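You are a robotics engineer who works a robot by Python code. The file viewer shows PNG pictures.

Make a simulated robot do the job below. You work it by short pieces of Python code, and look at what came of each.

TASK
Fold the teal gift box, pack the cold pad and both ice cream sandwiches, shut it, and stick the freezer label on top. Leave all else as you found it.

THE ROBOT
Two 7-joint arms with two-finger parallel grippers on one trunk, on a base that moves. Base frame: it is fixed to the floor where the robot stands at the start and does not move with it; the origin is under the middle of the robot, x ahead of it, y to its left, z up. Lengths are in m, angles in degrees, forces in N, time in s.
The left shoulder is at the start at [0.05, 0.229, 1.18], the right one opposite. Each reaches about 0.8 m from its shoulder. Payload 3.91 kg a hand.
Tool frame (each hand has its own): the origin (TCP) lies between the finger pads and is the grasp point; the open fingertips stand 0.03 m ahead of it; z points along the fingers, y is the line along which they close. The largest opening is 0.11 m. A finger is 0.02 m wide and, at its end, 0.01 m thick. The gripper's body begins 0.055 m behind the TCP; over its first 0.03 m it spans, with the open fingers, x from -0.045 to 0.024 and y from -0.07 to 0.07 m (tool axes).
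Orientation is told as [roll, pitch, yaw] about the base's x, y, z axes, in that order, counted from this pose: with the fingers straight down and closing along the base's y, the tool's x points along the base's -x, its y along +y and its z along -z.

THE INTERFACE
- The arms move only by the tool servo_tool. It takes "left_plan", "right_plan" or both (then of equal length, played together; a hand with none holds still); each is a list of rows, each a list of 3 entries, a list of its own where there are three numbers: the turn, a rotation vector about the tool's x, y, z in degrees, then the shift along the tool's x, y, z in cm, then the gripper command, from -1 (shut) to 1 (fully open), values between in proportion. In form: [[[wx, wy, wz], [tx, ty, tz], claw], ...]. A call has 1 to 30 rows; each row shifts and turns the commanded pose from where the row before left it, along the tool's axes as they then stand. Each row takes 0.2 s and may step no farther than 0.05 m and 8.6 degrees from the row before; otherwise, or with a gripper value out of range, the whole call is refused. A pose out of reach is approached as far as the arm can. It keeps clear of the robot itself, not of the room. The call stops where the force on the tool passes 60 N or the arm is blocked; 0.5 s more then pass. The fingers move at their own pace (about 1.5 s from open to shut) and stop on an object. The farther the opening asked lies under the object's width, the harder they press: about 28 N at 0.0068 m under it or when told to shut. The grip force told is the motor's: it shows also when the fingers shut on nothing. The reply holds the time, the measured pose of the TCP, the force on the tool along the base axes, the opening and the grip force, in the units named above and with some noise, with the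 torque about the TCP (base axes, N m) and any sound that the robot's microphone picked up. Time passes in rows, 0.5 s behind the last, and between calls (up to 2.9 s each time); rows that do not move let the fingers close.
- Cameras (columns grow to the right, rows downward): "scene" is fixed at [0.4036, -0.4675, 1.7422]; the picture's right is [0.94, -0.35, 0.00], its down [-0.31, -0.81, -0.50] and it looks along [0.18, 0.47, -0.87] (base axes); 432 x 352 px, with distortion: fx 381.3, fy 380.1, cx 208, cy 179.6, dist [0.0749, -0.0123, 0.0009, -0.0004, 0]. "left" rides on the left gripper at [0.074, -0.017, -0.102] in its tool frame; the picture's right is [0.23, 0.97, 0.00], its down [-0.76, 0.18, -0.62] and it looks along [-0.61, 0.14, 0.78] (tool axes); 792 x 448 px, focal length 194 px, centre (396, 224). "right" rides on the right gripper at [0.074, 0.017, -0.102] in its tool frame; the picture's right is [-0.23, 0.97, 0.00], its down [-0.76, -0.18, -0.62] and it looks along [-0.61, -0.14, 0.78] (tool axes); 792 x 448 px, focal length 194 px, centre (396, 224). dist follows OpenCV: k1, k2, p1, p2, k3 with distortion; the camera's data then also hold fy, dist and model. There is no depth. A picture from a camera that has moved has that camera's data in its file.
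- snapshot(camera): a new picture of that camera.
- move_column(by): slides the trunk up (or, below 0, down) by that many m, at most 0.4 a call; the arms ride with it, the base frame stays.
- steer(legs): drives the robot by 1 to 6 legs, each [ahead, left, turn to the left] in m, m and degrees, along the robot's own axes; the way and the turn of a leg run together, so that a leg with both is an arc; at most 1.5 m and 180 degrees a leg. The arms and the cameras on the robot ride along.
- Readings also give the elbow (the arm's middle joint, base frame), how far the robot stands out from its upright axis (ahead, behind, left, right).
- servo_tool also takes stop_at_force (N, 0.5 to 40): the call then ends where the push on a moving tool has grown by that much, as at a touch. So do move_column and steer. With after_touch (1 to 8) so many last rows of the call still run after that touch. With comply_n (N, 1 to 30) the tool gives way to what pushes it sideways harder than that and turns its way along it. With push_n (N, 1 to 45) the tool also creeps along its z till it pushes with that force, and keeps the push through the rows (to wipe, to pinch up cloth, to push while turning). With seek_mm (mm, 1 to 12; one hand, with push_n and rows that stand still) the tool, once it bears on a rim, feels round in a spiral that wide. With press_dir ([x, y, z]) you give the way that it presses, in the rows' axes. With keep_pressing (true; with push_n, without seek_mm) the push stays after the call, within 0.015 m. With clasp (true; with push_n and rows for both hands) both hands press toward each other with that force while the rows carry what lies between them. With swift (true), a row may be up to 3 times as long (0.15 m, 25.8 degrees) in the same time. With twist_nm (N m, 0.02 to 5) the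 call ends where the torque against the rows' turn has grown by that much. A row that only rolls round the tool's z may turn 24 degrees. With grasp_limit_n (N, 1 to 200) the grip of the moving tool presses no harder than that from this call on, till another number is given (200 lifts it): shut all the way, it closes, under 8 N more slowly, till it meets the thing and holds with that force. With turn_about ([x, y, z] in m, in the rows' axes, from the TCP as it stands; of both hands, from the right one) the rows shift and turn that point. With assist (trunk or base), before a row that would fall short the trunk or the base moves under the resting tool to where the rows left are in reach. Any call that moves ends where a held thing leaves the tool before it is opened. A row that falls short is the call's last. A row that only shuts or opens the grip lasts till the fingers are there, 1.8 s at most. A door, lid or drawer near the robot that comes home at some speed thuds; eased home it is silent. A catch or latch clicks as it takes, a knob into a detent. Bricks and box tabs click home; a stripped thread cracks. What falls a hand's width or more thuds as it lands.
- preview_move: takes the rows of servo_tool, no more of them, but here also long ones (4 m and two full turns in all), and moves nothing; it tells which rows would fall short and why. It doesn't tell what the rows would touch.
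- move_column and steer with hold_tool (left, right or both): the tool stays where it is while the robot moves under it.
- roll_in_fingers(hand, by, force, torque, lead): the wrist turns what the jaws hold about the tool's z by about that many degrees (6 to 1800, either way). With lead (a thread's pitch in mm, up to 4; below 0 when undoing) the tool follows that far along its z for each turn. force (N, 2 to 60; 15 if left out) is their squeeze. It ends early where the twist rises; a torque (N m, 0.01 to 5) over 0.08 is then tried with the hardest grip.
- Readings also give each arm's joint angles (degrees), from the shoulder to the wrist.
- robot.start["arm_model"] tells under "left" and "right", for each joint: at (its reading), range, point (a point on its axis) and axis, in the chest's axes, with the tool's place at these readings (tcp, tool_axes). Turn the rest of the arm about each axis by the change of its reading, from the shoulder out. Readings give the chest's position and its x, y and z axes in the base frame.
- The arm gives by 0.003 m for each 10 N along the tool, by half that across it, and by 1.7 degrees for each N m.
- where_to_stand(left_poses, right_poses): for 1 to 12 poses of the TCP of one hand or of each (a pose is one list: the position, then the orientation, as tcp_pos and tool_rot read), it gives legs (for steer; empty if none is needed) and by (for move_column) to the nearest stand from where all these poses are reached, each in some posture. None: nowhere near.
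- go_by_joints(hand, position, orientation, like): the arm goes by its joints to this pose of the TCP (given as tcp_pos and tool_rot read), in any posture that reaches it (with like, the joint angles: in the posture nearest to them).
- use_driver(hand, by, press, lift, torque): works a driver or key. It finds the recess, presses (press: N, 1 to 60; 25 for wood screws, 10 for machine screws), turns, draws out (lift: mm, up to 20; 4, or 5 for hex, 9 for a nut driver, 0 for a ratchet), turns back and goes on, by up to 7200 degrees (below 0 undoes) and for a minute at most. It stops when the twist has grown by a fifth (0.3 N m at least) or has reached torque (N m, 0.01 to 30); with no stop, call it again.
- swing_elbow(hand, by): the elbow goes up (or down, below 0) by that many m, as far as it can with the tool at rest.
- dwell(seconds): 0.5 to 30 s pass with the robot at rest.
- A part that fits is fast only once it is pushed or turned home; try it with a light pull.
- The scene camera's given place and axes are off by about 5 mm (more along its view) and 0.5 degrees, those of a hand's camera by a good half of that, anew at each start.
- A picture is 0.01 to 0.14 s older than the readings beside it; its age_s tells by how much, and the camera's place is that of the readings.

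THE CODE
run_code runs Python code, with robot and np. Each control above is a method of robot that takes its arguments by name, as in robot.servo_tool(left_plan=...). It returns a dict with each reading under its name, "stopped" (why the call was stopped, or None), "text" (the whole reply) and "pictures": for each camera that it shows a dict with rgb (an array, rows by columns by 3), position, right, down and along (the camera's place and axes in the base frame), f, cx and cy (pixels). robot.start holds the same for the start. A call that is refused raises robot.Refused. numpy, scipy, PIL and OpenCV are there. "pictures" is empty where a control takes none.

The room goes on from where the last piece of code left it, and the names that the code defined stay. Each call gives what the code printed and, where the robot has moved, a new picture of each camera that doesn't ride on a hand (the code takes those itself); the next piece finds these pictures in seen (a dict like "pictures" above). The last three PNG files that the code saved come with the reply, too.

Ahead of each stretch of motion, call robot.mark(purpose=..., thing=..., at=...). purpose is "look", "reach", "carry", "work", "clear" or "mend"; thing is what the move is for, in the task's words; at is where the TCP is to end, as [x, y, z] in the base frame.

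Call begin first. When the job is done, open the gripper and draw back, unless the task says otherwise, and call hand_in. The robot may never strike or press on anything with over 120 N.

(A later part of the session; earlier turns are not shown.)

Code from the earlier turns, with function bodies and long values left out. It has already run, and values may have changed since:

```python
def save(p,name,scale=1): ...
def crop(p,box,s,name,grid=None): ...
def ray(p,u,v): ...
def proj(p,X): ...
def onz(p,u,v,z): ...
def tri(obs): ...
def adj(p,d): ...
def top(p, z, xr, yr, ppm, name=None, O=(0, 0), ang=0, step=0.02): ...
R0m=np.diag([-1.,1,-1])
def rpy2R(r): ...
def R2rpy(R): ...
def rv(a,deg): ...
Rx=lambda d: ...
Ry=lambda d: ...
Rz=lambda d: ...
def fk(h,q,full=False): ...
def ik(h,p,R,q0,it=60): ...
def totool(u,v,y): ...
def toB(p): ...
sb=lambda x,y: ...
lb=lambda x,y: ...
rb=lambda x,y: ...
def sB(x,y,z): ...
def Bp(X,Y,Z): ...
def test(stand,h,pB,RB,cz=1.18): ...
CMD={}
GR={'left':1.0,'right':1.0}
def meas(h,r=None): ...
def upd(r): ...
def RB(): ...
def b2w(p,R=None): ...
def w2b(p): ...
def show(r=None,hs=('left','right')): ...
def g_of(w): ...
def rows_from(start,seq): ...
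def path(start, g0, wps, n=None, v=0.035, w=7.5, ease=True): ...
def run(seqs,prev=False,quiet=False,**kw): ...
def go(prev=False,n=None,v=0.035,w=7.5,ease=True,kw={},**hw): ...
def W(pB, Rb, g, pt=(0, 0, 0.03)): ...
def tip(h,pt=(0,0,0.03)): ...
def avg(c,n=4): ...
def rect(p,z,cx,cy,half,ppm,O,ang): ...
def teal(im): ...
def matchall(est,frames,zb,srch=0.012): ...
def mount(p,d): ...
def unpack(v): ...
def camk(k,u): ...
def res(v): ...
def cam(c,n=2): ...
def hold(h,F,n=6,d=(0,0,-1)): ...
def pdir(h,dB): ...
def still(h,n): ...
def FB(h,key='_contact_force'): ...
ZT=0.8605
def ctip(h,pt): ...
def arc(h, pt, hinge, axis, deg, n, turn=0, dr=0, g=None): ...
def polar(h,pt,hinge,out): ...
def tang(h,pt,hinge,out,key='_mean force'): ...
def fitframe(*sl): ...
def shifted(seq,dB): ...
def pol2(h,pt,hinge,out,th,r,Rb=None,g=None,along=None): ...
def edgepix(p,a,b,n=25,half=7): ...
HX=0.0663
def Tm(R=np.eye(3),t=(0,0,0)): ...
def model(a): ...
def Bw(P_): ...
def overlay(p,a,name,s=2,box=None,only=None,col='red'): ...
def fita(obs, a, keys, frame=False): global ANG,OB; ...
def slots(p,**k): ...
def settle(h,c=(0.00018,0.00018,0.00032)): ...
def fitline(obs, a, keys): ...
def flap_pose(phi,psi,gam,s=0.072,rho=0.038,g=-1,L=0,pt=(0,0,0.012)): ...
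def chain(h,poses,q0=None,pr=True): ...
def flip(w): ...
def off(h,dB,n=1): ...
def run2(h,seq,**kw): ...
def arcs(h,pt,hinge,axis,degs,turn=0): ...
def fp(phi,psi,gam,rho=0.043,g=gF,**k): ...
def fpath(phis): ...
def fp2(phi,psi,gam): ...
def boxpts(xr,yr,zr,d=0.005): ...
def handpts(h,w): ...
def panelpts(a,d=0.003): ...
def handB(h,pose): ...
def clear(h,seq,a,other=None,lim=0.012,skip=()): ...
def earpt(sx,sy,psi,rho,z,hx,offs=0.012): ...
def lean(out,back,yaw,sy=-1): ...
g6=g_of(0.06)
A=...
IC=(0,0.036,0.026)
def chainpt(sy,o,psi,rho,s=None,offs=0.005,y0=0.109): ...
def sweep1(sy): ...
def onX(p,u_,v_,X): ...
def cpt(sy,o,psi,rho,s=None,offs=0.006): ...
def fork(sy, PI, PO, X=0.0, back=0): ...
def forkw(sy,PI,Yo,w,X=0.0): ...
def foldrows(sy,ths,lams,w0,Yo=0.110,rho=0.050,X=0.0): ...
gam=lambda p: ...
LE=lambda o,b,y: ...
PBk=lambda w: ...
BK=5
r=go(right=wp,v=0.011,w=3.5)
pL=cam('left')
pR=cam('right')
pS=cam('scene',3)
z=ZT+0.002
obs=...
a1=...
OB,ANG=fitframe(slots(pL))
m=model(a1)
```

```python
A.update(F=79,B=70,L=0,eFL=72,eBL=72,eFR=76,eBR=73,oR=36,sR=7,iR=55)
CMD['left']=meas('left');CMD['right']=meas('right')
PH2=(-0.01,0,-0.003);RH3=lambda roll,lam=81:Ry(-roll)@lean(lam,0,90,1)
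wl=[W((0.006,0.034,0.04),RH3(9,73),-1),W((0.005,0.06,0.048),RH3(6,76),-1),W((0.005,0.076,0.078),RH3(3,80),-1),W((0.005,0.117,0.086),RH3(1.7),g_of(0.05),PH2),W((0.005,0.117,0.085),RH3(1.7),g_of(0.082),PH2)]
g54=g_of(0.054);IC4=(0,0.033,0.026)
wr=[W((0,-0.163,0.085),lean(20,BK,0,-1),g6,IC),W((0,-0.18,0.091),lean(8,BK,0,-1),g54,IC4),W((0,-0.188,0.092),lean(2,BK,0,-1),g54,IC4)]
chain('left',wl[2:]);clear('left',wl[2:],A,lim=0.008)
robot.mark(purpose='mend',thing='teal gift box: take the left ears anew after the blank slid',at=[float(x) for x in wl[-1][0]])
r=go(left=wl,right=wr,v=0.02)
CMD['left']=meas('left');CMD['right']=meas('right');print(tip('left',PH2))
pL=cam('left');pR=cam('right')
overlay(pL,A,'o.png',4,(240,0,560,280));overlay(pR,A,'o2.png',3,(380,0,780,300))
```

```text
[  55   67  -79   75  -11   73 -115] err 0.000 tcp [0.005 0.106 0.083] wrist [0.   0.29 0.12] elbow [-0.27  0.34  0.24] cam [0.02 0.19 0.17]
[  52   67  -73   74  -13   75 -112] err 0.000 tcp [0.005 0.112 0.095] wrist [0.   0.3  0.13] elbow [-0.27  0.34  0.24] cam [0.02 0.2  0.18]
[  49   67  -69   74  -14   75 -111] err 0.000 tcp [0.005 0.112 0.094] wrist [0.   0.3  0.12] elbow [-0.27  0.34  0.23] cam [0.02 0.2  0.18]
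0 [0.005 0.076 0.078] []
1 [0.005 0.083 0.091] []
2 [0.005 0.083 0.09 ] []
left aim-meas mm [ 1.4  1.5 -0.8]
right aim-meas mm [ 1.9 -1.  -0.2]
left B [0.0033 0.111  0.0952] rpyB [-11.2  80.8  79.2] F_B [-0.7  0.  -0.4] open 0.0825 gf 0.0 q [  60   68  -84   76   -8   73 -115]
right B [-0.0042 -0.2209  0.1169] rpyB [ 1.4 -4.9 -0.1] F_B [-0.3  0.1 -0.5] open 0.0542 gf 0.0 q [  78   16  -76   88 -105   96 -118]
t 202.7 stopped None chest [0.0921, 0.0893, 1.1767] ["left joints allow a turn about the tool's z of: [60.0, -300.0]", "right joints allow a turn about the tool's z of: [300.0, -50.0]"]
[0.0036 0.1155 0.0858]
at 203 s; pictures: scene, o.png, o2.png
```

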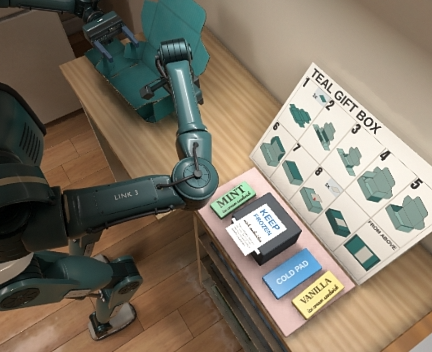

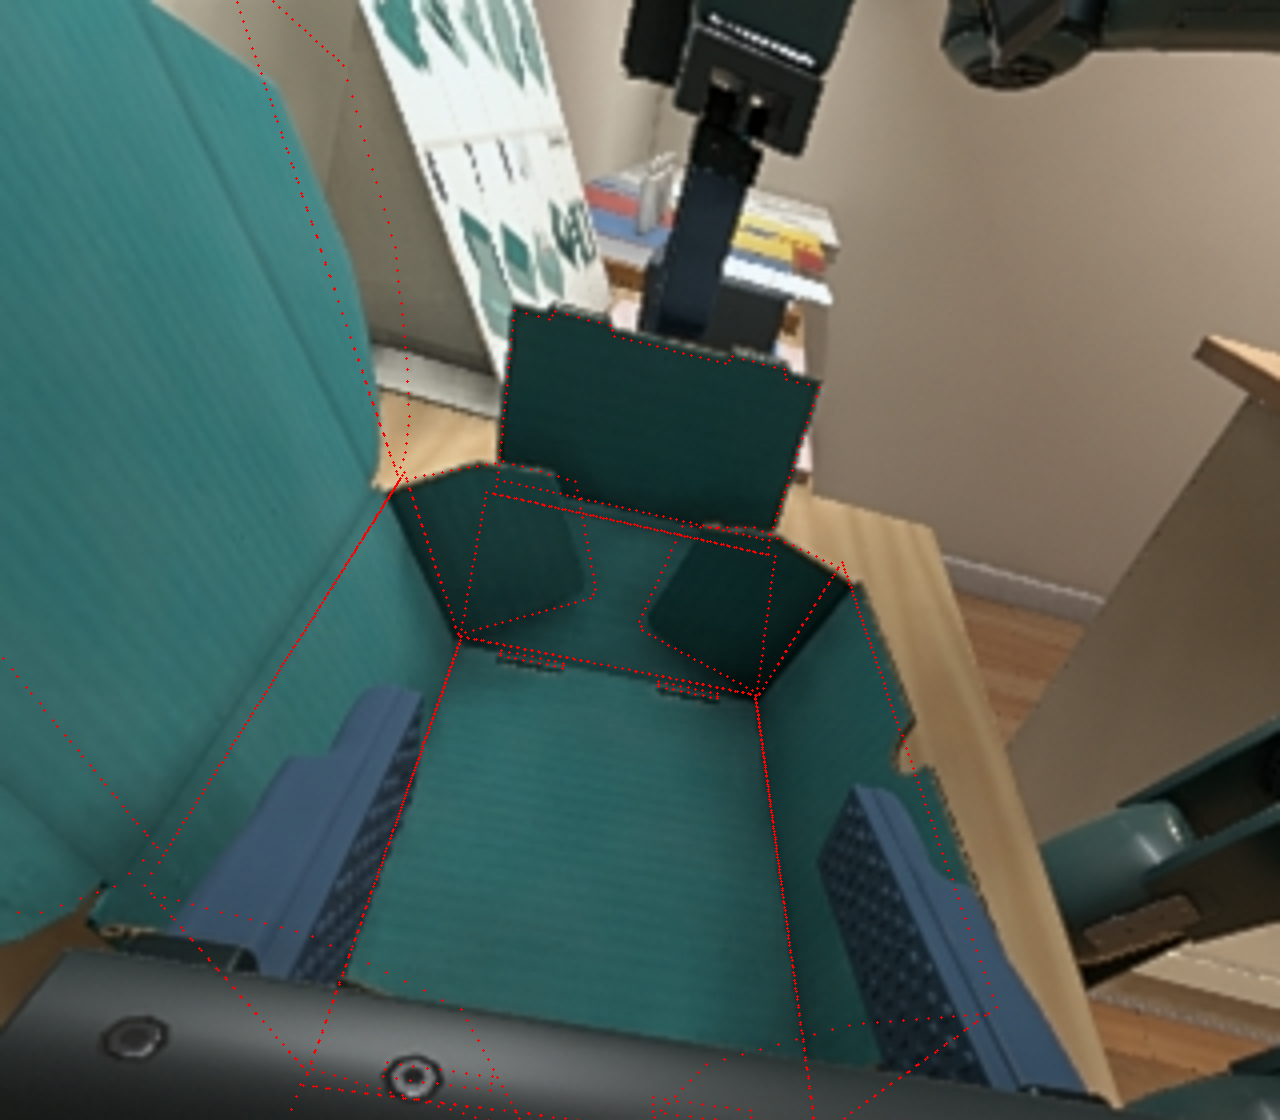

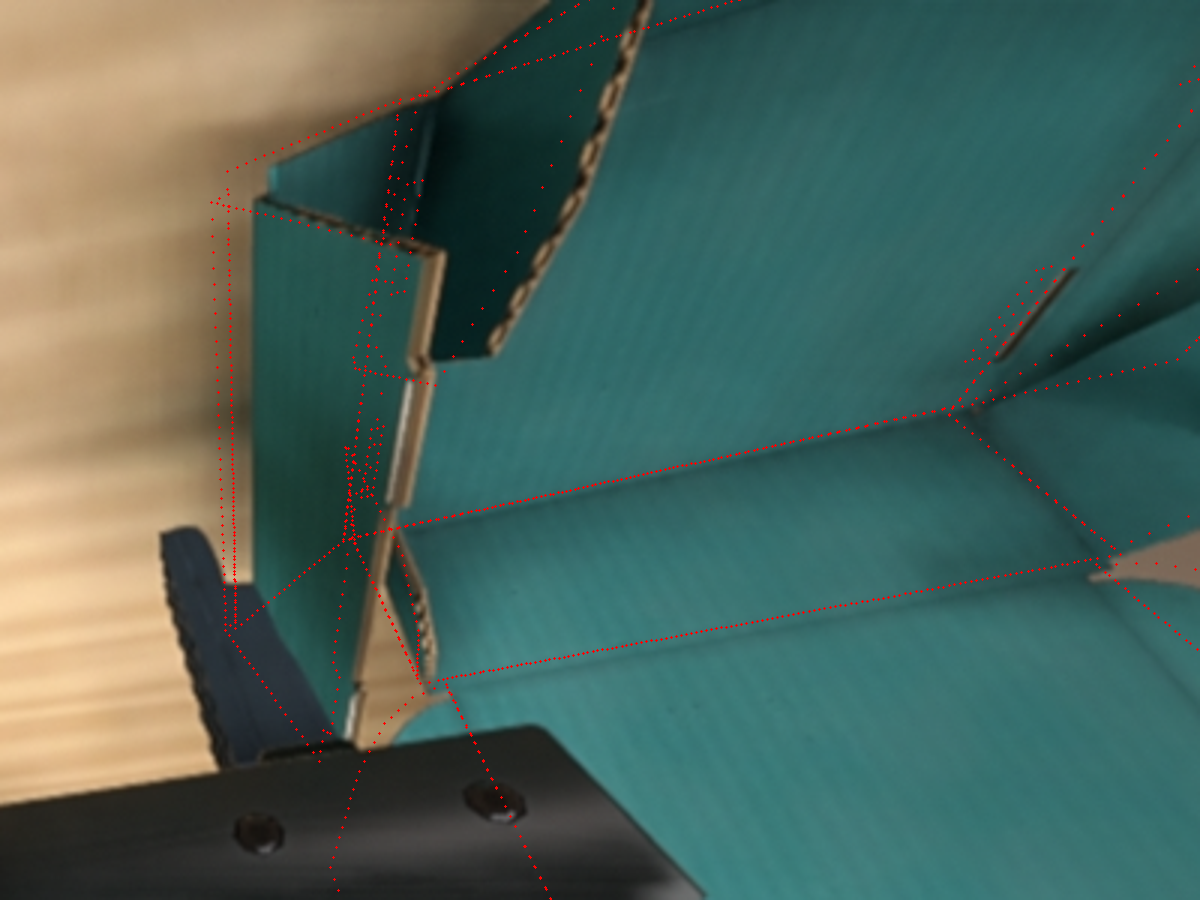

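```python
obs=[(pL,'base',1,355,160),(pL,'base',0,429.3,174.8),(pL,'F',1,455,146),(pL,'B',1,334.5,121.8),(pL,'B',2,262,230.5),(pL,'iR',10,368.5,76.5),(pL,'iR',1,445,95),(pL,'eBR',3,378.8,118.5),(pL,'eFR',3,415.5,131.8),
(pR,'oR',1,470.7,55),(pR,'iR',0,465,66.7),(pR,'iR',1,525.7,84),(pR,'eFR',3,545,117.7),(pR,'base',2,703.3,136.7),(pR,'oR',0,517,34)]
A=fita(obs,A,['F','B','eFR','eBR','oR','sR','iR'],frame=True);print(A,OB,ANG)
pS=cam('scene',3);overlay(pR,A,'o2.png',2);overlay(pS,A,'s.png',7,(70,0,230,140));overlay(pL,A,'o.png',4,(240,0,560,280))
print(tip('left',PH2),tip('right',IC4),model(A)['eBL'][[2,3]],model(A)['eFL'][[2,3]])
```

```text
res px [-0.7  0.6 -0.8  0.3  0.1 -1.6 -0.5 -1.2 -0.1 -2.4 -1.  -1.6  0.4 -0.4 -0.6  0.1  0.5 -1.   0.4  1.  -1.   0.1 -0.  -0.6  0.2  0.2 -0.  -2.   2.5 -0.9] frame [-0.9642  4.9413  0.2132]
{'F': 71.3, 'B': 62.6, 'L': 0, 'fR': 5.3, 'eBR': 80.4, 'eFR': 79.3, 'oR': 41.0, 'sR': -9.4, 'iR': 63.5, 'eBL': 72, 'eFL': 72} [0.5071 0.3872] 18.949176723409092
[0.0033 0.1105 0.0858] [-0.0034 -0.1923  0.0918] [[0.0645 0.1158 0.0729]
 [0.037  0.1237 0.0725]] [[-0.0536  0.1158  0.0718]
 [-0.0265  0.1237  0.0673]]
at 203 s; pictures: o2.png, s.png, o.png
```

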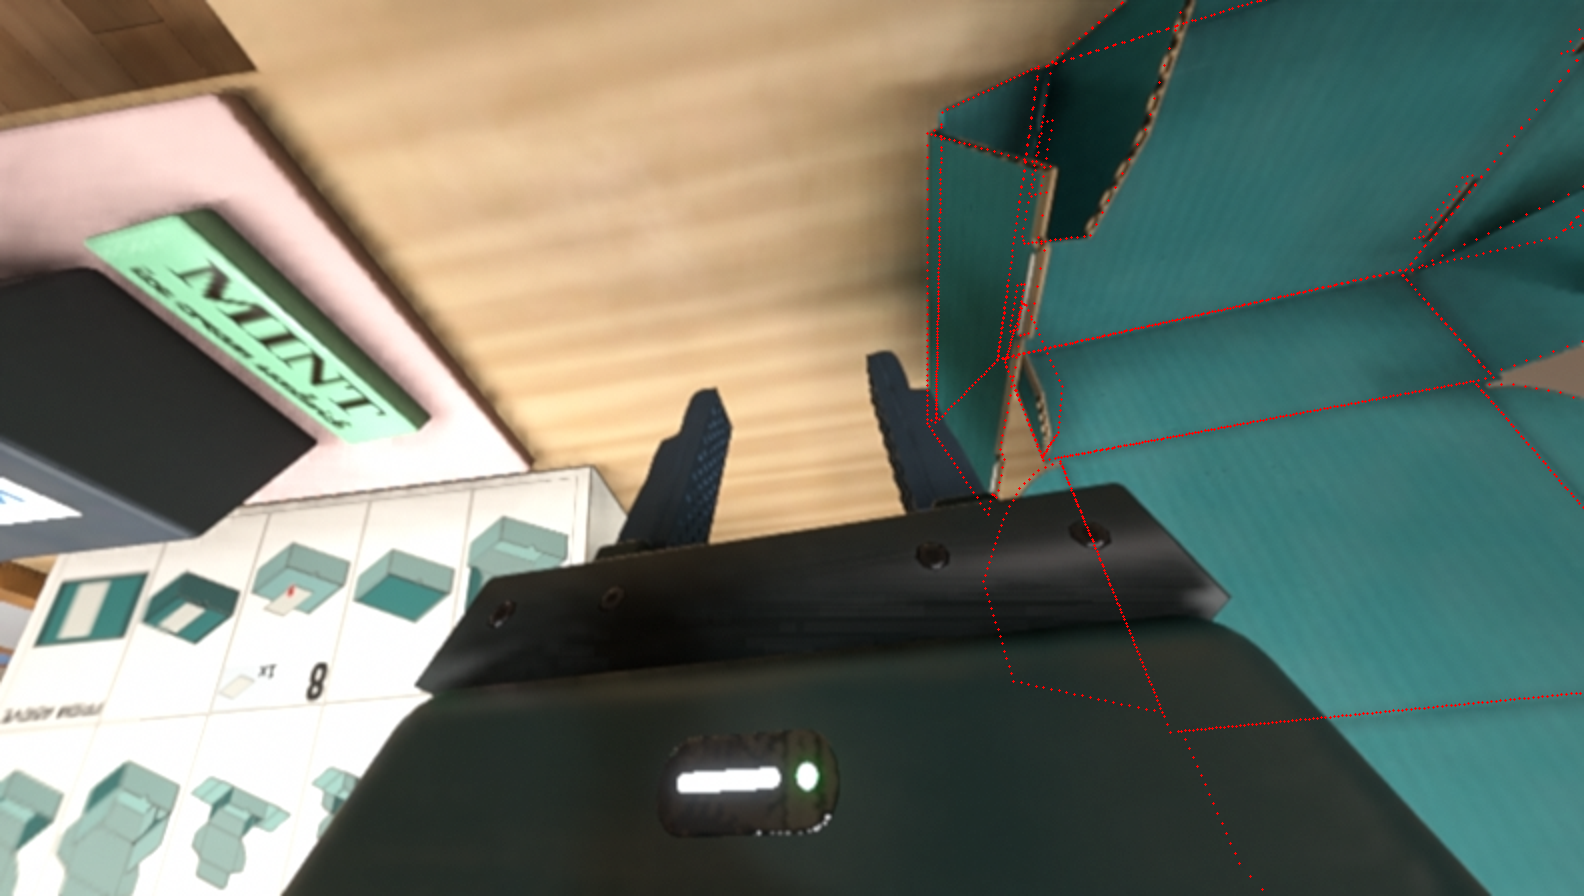

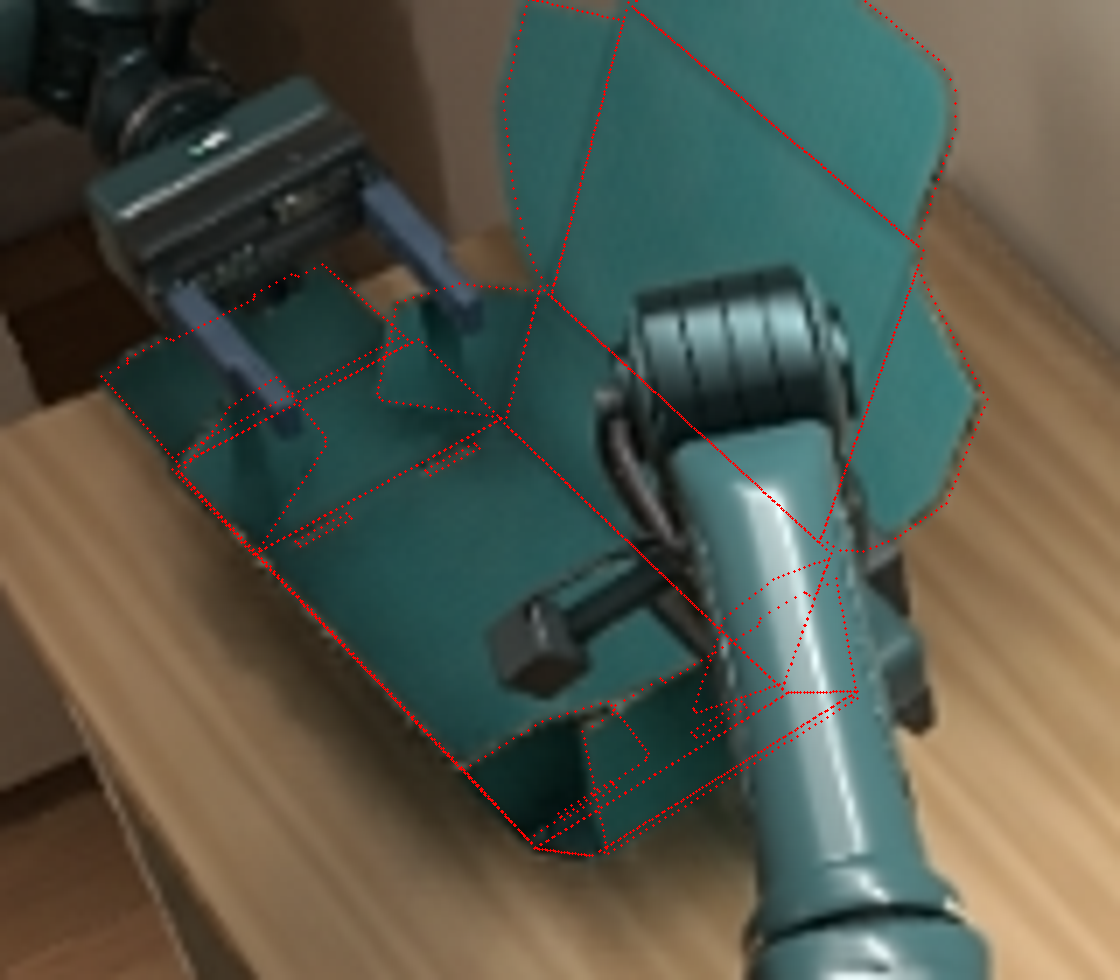

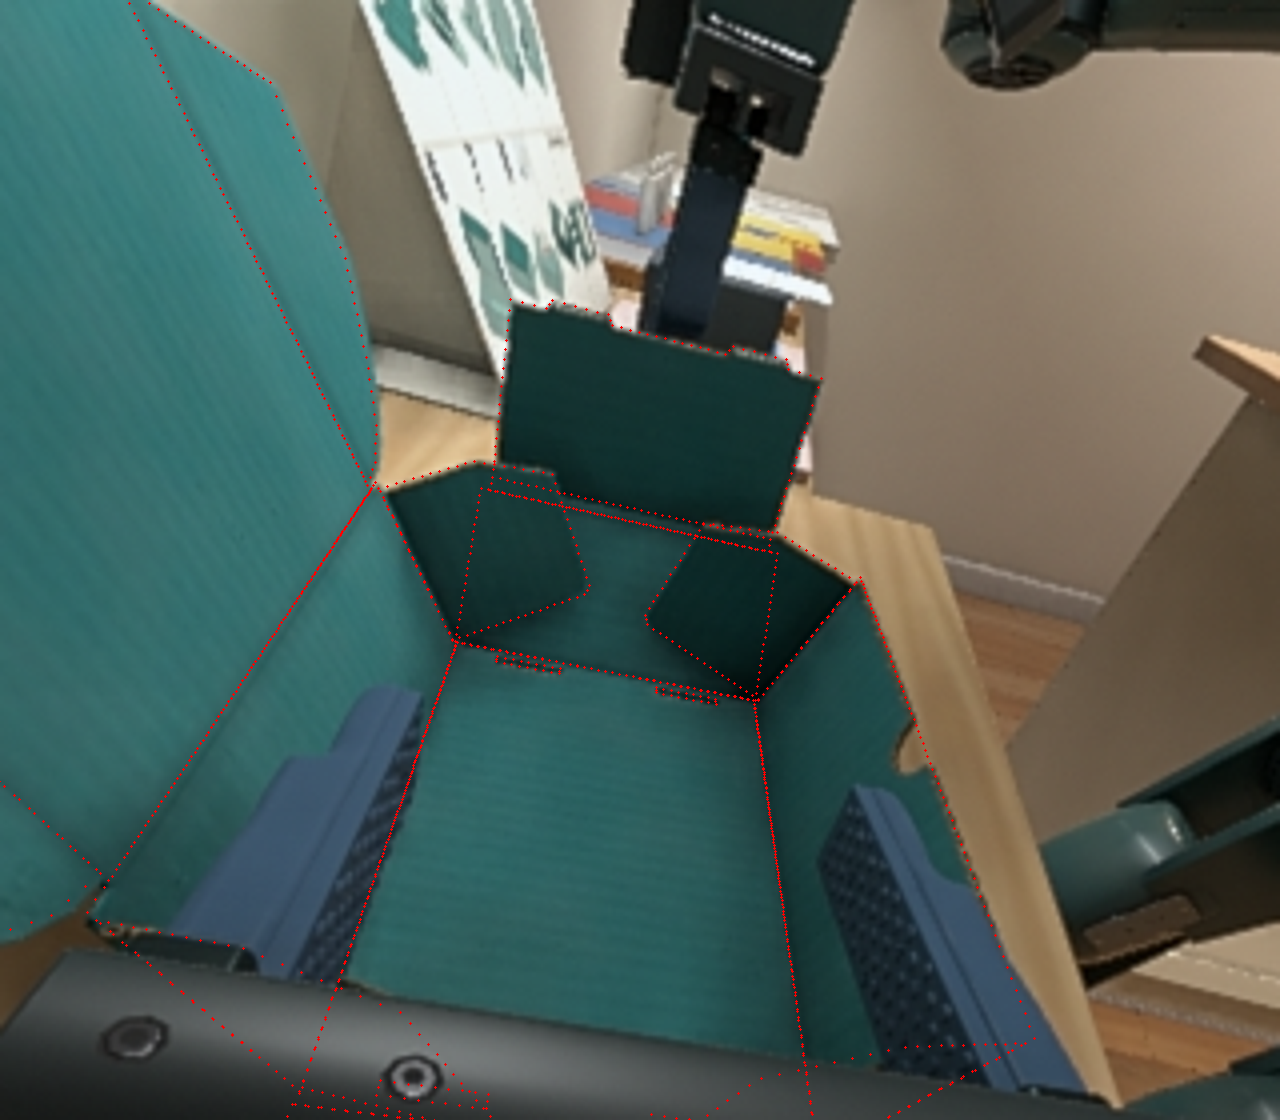

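```python
A.update(sR=7,iR=50,oR=40)
def corner2(sx,ang,h=0.063,r=0.0347):
    t=np.radians(ang);return np.array([sx*(HX+h*np.cos(t)-r*np.sin(t)),0.001+h*np.sin(t)+r*np.cos(t)])
def earhold(F_,B_):
    f,b=corner2(-1,F_),corner2(1,B_);d=b-f;return (f+b)/2,np.hypot(*d)-0.019,np.degrees(np.arctan2(d[1],d[0]))
c,w,ro=earhold(71.3,62.6);print(c,w,ro)
wl=[W((c[0],0.117,0.081),RH3(ro),g_of(w),PH2),W((c[0],0.117,0.0755),RH3(ro),g_of(w),PH2)]
robot.mark(purpose='work',thing='teal gift box: draw the front and back walls upright by the left ears',at=[float(x) for x in W((0,0.117,0.068),RH3(0),0,PH2)[0]])
go(left=wl,n=3,ease=False)
r=run2('left',still('left',5),push_n=26,press_dir=pdir('left',(0,0,-1)))
print(tip('left',PH2),FB('left'),FB('left','_torque'))
pL=cam('left');overlay(pL,A,'o.png',4,(240,0,560,280))
```

```text
[0.0054 0.0724] 0.09912095294914657 0.534439146720033
left aim-meas mm [ 0.7 -1.3  1.3]
left B [0.0046 0.1138 0.0836] rpyB [-2.9 80.9 87.2] F_B [0.5 0.5 0.3] open 0.0992 gf 0.1 q [  59   67  -85   72   -8   75 -115]
t 203.7 stopped None chest [0.0924, 0.0895, 1.1767] ["left joints allow a turn about the tool's z of: [60.0, -300.0]"]
left aim-meas mm [-0.9 -0.2  3.6]
left B [0.0063 0.1127 0.0813] rpyB [-11.3  81.4  78.7] F_B [ 0.5  3.  25.7] open 0.0983 gf 0.0 q [  58   66  -84   71   -7   76 -117]
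t 204.8 stopped None chest [0.0901, 0.0884, 1.1759] ["left joints allow a turn about the tool's z of: [60.0, -310.0]"]
[0.0065 0.1171 0.0719] [ 0.5  3.  25.7] [ 0.18 -0.23 -0.15]
at 205 s; pictures: scene, o.png
```

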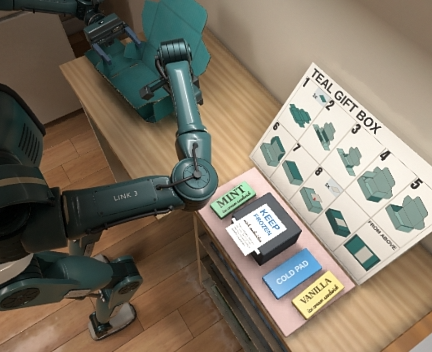

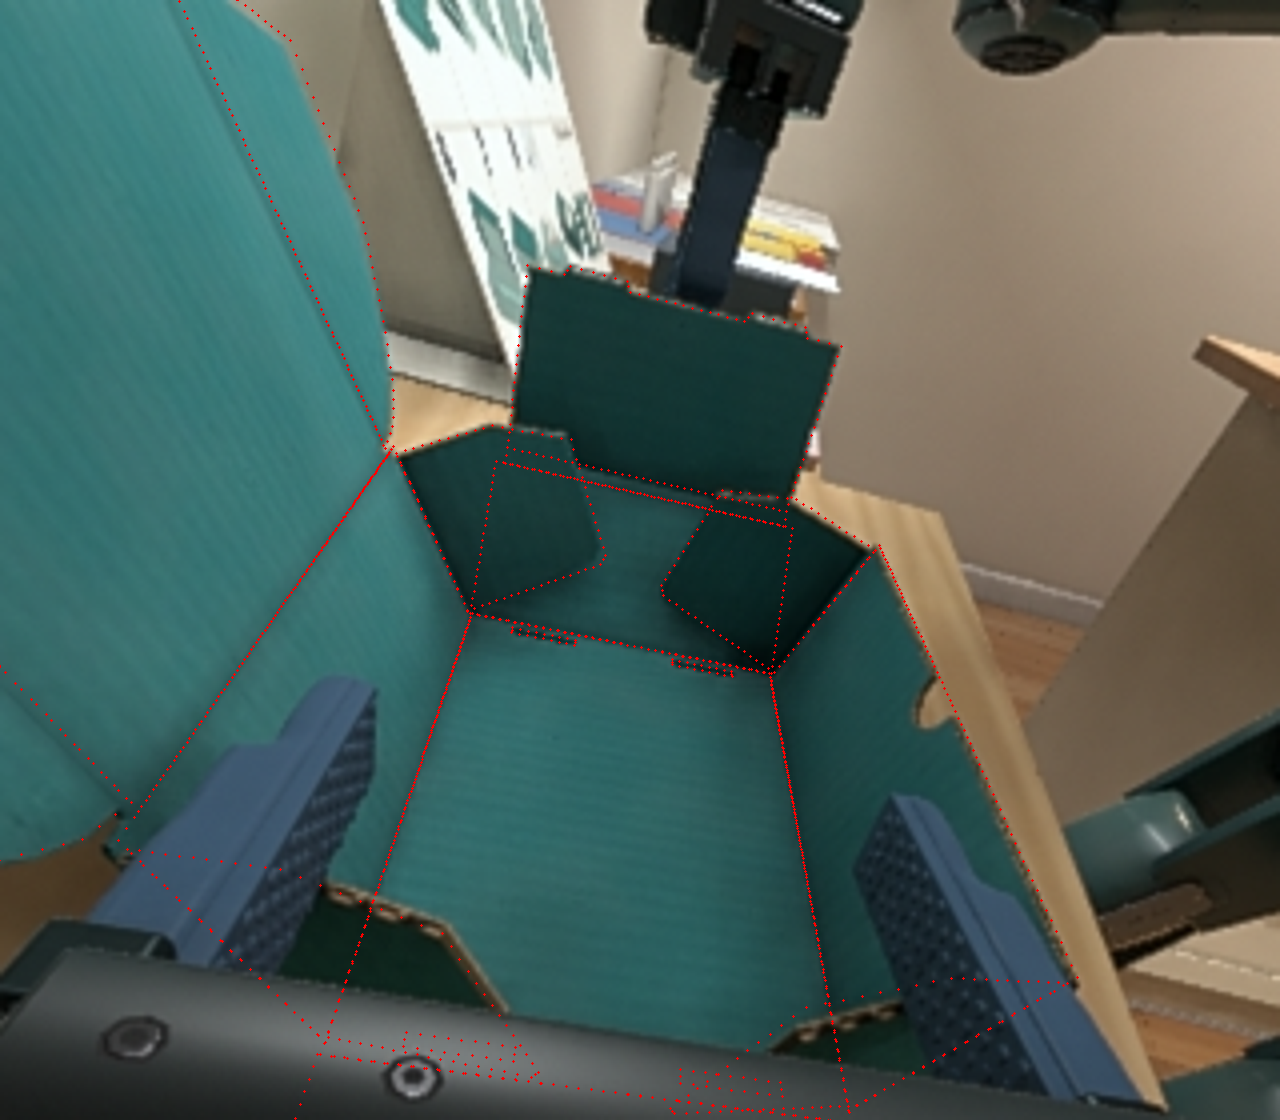

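```python
def draw(F0,B0,F1,B1,n,extra=(0,0,0),h='left',pt=PH2):
    c0,w0,r0=earhold(F0,B0);p0=ctip(h,pt);Rb=RB().T@CMD[h][1]@R0m;wc=(GR[h]+1)*0.055;seq=[]
    for s in np.linspace(0,1,n+1)[1:]:
        c,w,ro=earhold(F0+(F1-F0)*s,B0+(B1-B0)*s)
        seq.append(W(p0+[c[0]-c0[0],0,c[1]-c0[1]]+s*np.array(extra),Ry(-(ro-r0))@Rb,g_of(wc+w-w0),pt))
    print('w',wc,'->',wc+w-w0);return seq
seq=draw(71.3,62.6,83,83,9,extra=(0,0.0003,0))
r=run({'left':seq+[seq[-1]]*2})
print(tip('left',PH2),FB('left','_mean force'),FB('left','_torque'))
A.update(F=83,B=83,eFL=68,eBL=70)
pL=cam('left');pR=cam('right');overlay(pL,A,'o.png',4,(240,0,560,280));overlay(pR,A,'o2.png',3,(380,0,780,300))
```

```text
w 0.09912095294914657 -> 0.06007283434514084
left aim-meas mm [ 0.5 -2.3 -5.6]
left B [0.0003 0.1138 0.0775] rpyB [-6.1 81.  84.2] F_B [-0.5  3.5 23.3] open 0.0596 gf 0.1 q [  57   67  -84   72   -7   75 -117]
t 207.1 stopped None chest [0.09, 0.0885, 1.1758] ["left joints allow a turn about the tool's z of: [60.0, -310.0]"]
[0.0004 0.1183 0.0681] [-0.62  2.93 23.58] [ 0.09 -0.17 -0.03]
at 207 s; pictures: scene, o.png, o2.png
```

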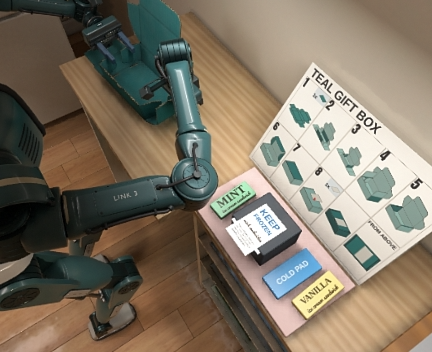

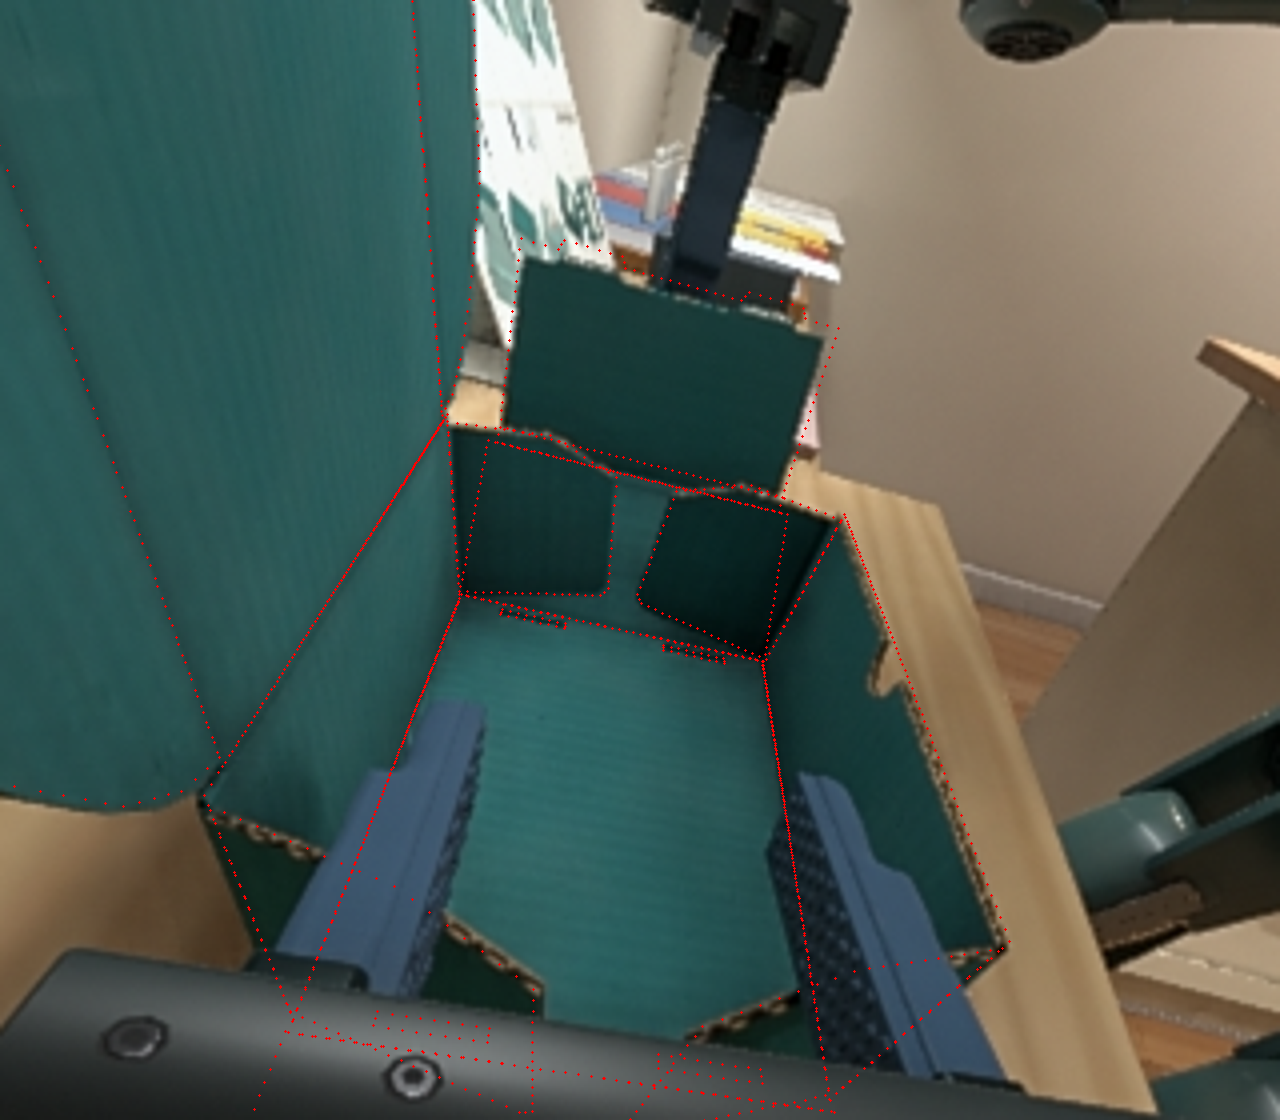

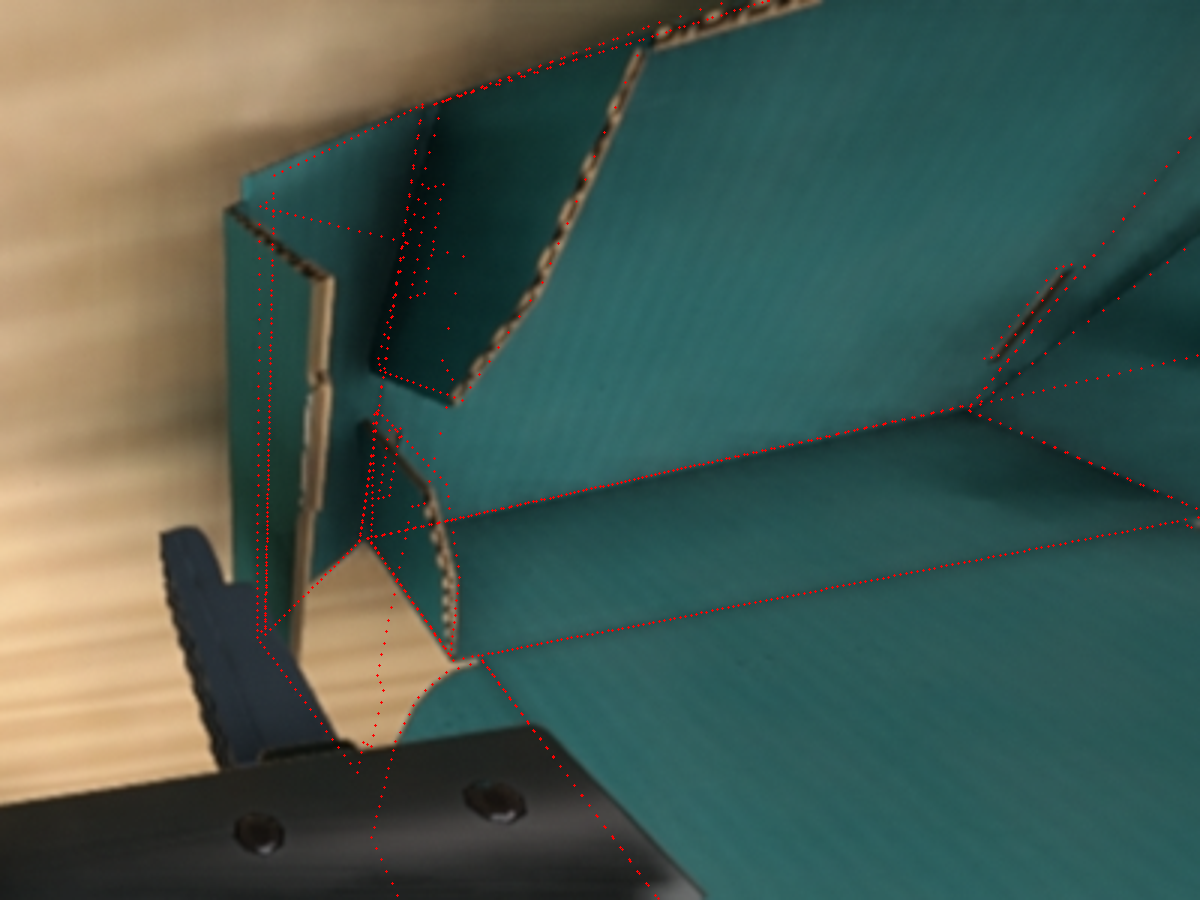

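```python
seq=draw(83,83,72,72,5)
robot.mark(purpose='mend',thing='teal gift box: ease the long walls so the right ears clear the right wall',at=[float(x) for x in seq[-1][0]])
r=run({'left':seq})
print(tip('left',PH2),FB('left'),FB('left','_torque'))
A.update(F=72,B=72,oR=39,sR=7,iR=52,eFR=78,eBR=76)
pR=cam('right');overlay(pR,A,'o2.png',3,(380,0,780,300))
pl=[(39,60,.050,2),(42,78,.050,6),(50,87,.0495,14),(62,89,.0485,25),(72,85,.048,34)]
wp=[W(cpt(-1,o,ps,rho),lean(lam,BK,0,-1),g54,IC4) for o,ps,rho,lam in pl]
def forkb(sy,PI,Yo,w,X=0.0,back=BK):
    dy=Yo-PI[0];return fork(sy,PI,(Yo,PI[1]-np.sqrt(max(w*w-dy*dy,0))),X,back)
wp+=[forkb(-1,(.0788,.0925),.1205,.054),forkb(-1,(.067,.0935),.1103,.054)]
for w_ in wp: print('I',w2b(w_[0]+w_[1]@[0,.027,.03]).round(4),'O',w2b(w_[0]+w_[1]@[0,-.027,.03]).round(4),R2rpy(RB().T@w_[1]).round(0))
```

```text
w 0.060072834345140845 -> 0.08653281906035971
left aim-meas mm [ 1.2 -1.5 -3.6]
left B [-0.0004  0.113   0.0794] rpyB [-5.  80.9 85.4] F_B [-1.3  2.4 24.4] open 0.0853 gf 0.1 q [  58   67  -84   72   -7   75 -116]
t 208.4 stopped None chest [0.09, 0.0882, 1.1757] ["left joints allow a turn about the tool's z of: [60.0, -300.0]"]
[-0.0003  0.1176  0.07  ] [-1.31  2.35 24.4 ] [ 0.17 -0.05 -0.01]
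I [ 0.0003 -0.1708  0.0946] O [ 0.0003 -0.2248  0.0927] [ 2. -5. -0.]
I [ 0.0003 -0.1498  0.0933] O [ 0.0003 -0.2035  0.0876] [ 6. -5. -1.]
I [ 0.0003 -0.1292  0.0916] O [ 0.0003 -0.1816  0.0785] [14. -5. -1.]
I [ 0.0003 -0.1076  0.0899] O [ 0.0003 -0.1565  0.067 ] [25. -5. -2.]
I [ 0.0003 -0.0923  0.0897] O [ 0.0003 -0.1371  0.0595] [34. -4. -3.]
I [-0.     -0.0788  0.0925] O [-0.     -0.1205  0.0582] [40. -4. -3.]
I [-0.     -0.067   0.0935] O [-0.     -0.1103  0.0612] [37. -4. -3.]
at 208 s; pictures: scene, o2.png
```

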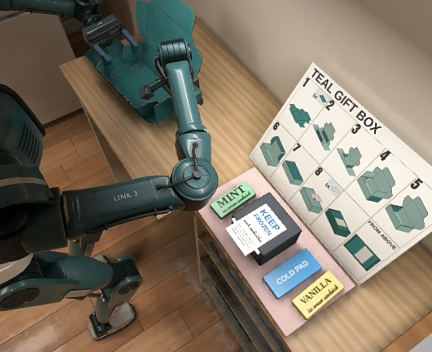

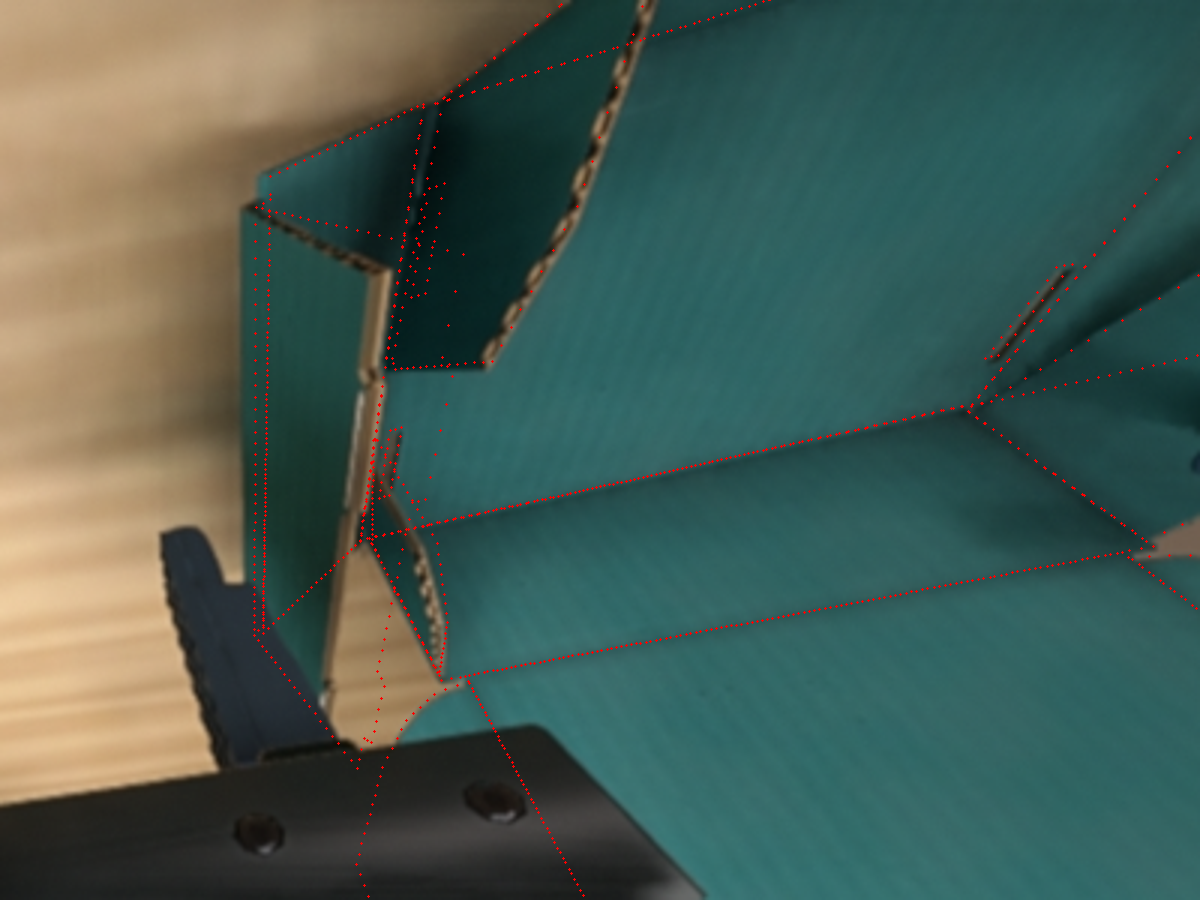

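```python
pl=[(36,59,.050,2),(40,78,.050,6),(49,88,.0495,14),(61,90,.0485,25),(72,85,.048,34)]
wp=[W(cpt(-1,o,ps,rho),lean(lam,BK,0,-1),g54,IC4) for o,ps,rho,lam in pl]+wp[-2:]
robot.mark(purpose='work',thing='teal gift box: right side wall, fold it up over the ears',at=[float(x) for x in wp[-1][0]])
r=go(right=wp,v=0.012,w=4,kw=dict(stop_at_force=6))
print(tip('left',PH2),FB('left'),FB('left','_torque'))
a1=dict(A,oR=89,sR=10,iR=57,eFR=88,eBR=88)
pL=cam('left');pR=cam('right');overlay(pL,a1,'o.png',4,(240,0,560,280));overlay(pR,a1,'o2.png',3,(280,0,680,300))
```

```text
right aim-meas mm [ 1.  -1.3  0.2]
right B [-0.0036 -0.1052  0.1011] rpyB [37.2 -4.1 -2.9] F_B [-0.2 -0.6  1. ] open 0.0545 gf 0.5 q [  65   12  -67   84 -101   69 -122]
t 214.5 stopped None chest [0.09, 0.0883, 1.1758] ["right joints allow a turn about the tool's z of: [310.0, -50.0]"]
[-0.0001  0.1179  0.0699] [-0.2   1.87 23.9 ] [ 0.14 -0.09  0.  ]
at 215 s; pictures: scene, o.png, o2.png
```

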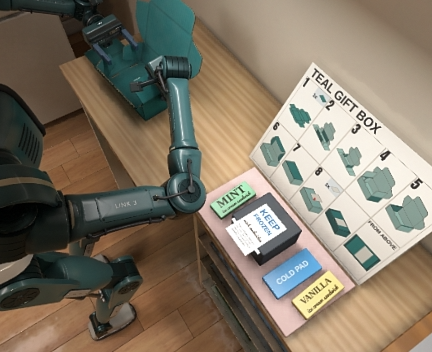

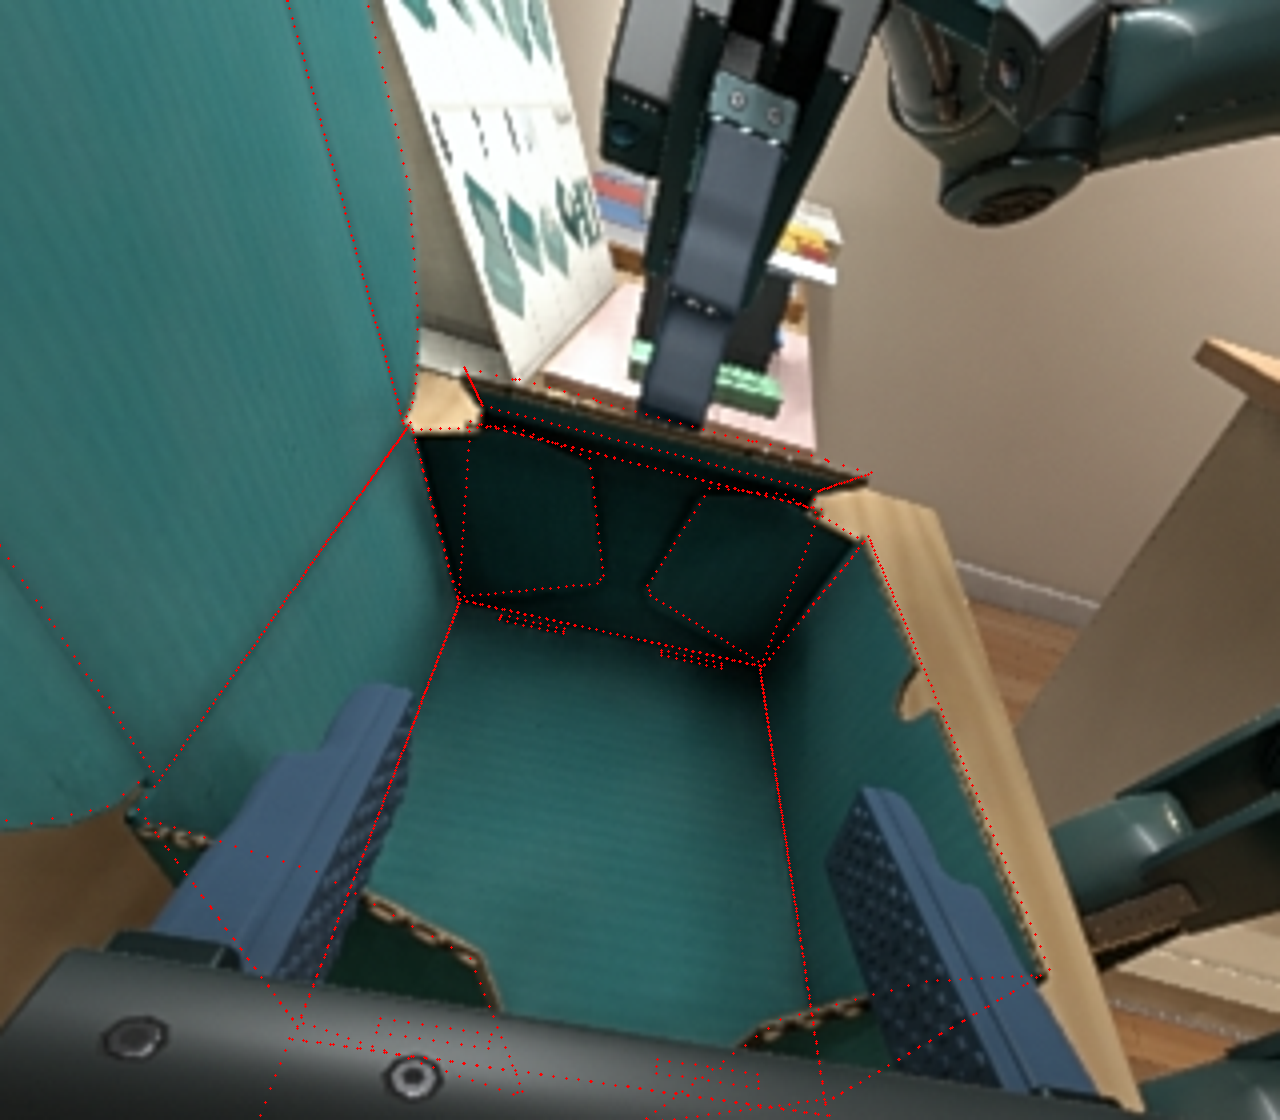

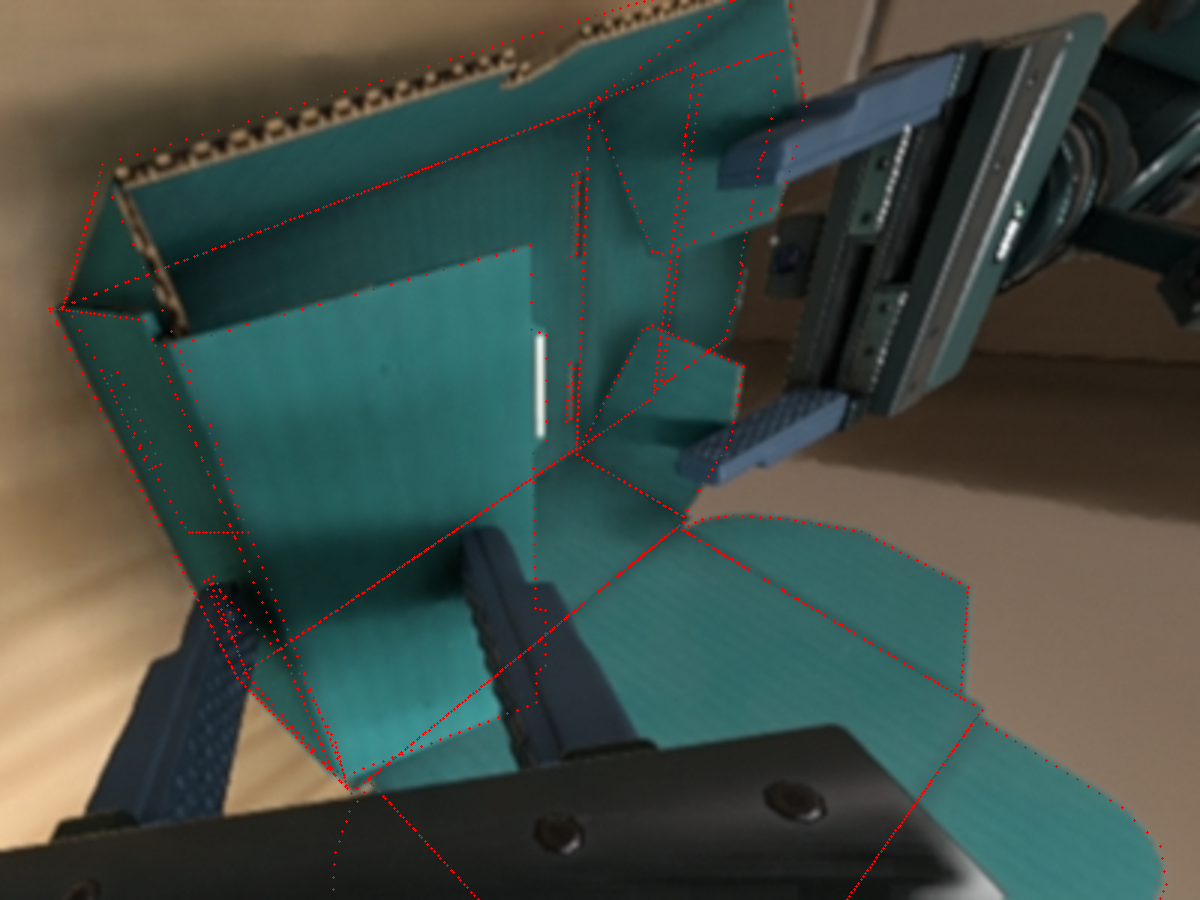

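```python
seq=draw(72.7,72,88.7,88.7,8)
robot.mark(purpose='work',thing='teal gift box: draw the front and back walls upright by the left ears',at=[float(x) for x in seq[-1][0]])
r=run({'left':seq});print(tip('left',PH2),FB('left'),FB('left','_torque'))
A.update(F=88.7,B=88.7,eFR=88,eBR=88)
def foldrows(sy,ths,lams,w0,Yo=0.1095,rho=0.046,X=0.0,back=BK):
    seq=[];w=w0
    for th,lam in zip(ths,lams):
        Cy=np.interp(-th,[-25,0,25,50,70,90],[.1085,.1075,.1065,.105,.104,.103])+(Yo-.110);Cz=np.interp(-th,[-25,0,25,50,70,90],[.0755,.0753,.0748,.074,.073,.072])
        t,l=np.radians(th),np.radians(lam);PI=np.array([Cy-rho*np.cos(t)+.001*np.sin(t),Cz+rho*np.sin(t)+.001*np.cos(t)])
        wd=(Yo-PI[0])/np.cos(l)
        if abs(wd-w)>=0.0031: w=wd
        PI[0]=Yo-w*np.cos(l);seq.append(fork(sy,PI,(Yo,PI[1]-w*np.sin(l)),X,back))
    return seq
pR=cam('right');overlay(pR,dict(A,oR=89,sR=10,iR=57),'o.png',3,(280,0,680,300))
seq=foldrows(-1,[20,14,7,0,-7,-14,-21,-28,-34,-40,-45,-50],[35,32,29,26,23,20,17,14,11,8.5,6.5,5],0.054)
print([round((s[2]+1)*.055,4) for s in seq])
robot.mark(purpose='work',thing='teal gift box: fold the right inner wall down over the ears',at=[float(x) for x in seq[-1][0]])
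r=run({'right':seq+[seq[-1]]*2},stop_at_force=10)
print(FB('right','_mean force'),FB('left'))
a1=dict(A,oR=90,sR=30,iR=110)
pL=cam('left');pR=cam('right');overlay(pL,a1,'o1.png',6,(320,60,500,200));overlay(pR,a1,'o2.png',4,(280,20,560,280))
```

```text
w 0.08653281906035971 -> 0.04793832010213034
left aim-meas mm [-0.1 -3.3 -2.4]
left B [0.0006 0.1148 0.0714] rpyB [-3.7 81.1 86.8] F_B [-0.1  5.3 23.2] open 0.0464 gf 0.1 q [  57   67  -84   72   -7   75 -117]
t 216.6 stopped None chest [0.0901, 0.0886, 1.1758] ["left joints allow a turn about the tool's z of: [60.0, -310.0]"]
[0.0006 0.1193 0.062 ] [-0.08  5.31 23.2 ] [ 0.1  -0.02 -0.06]
[0.054, 0.054, 0.054, 0.054, 0.054, 0.054, 0.0488, 0.0488, 0.0435, 0.0435, 0.0382, 0.0382]
right aim-meas mm [ 0.5 -0.8 -0.7]
right B [-0.0031 -0.0923  0.0682] rpyB [ 5.2 -5.  -0.4] F_B [-0.5 -0.8  0.2] open 0.0365 gf 1.4 q [  76   -4  -82   68 -109   87 -115]
t 220.4 stopped None chest [0.0901, 0.0884, 1.1757] ["right joints allow a turn about the tool's z of: [300.0, -50.0]"]
[ 0.09 -0.19  1.51] [ 0.35  4.11 22.3 ]
at 220 s; pictures: scene, o.png, o1.png, o2.png
```

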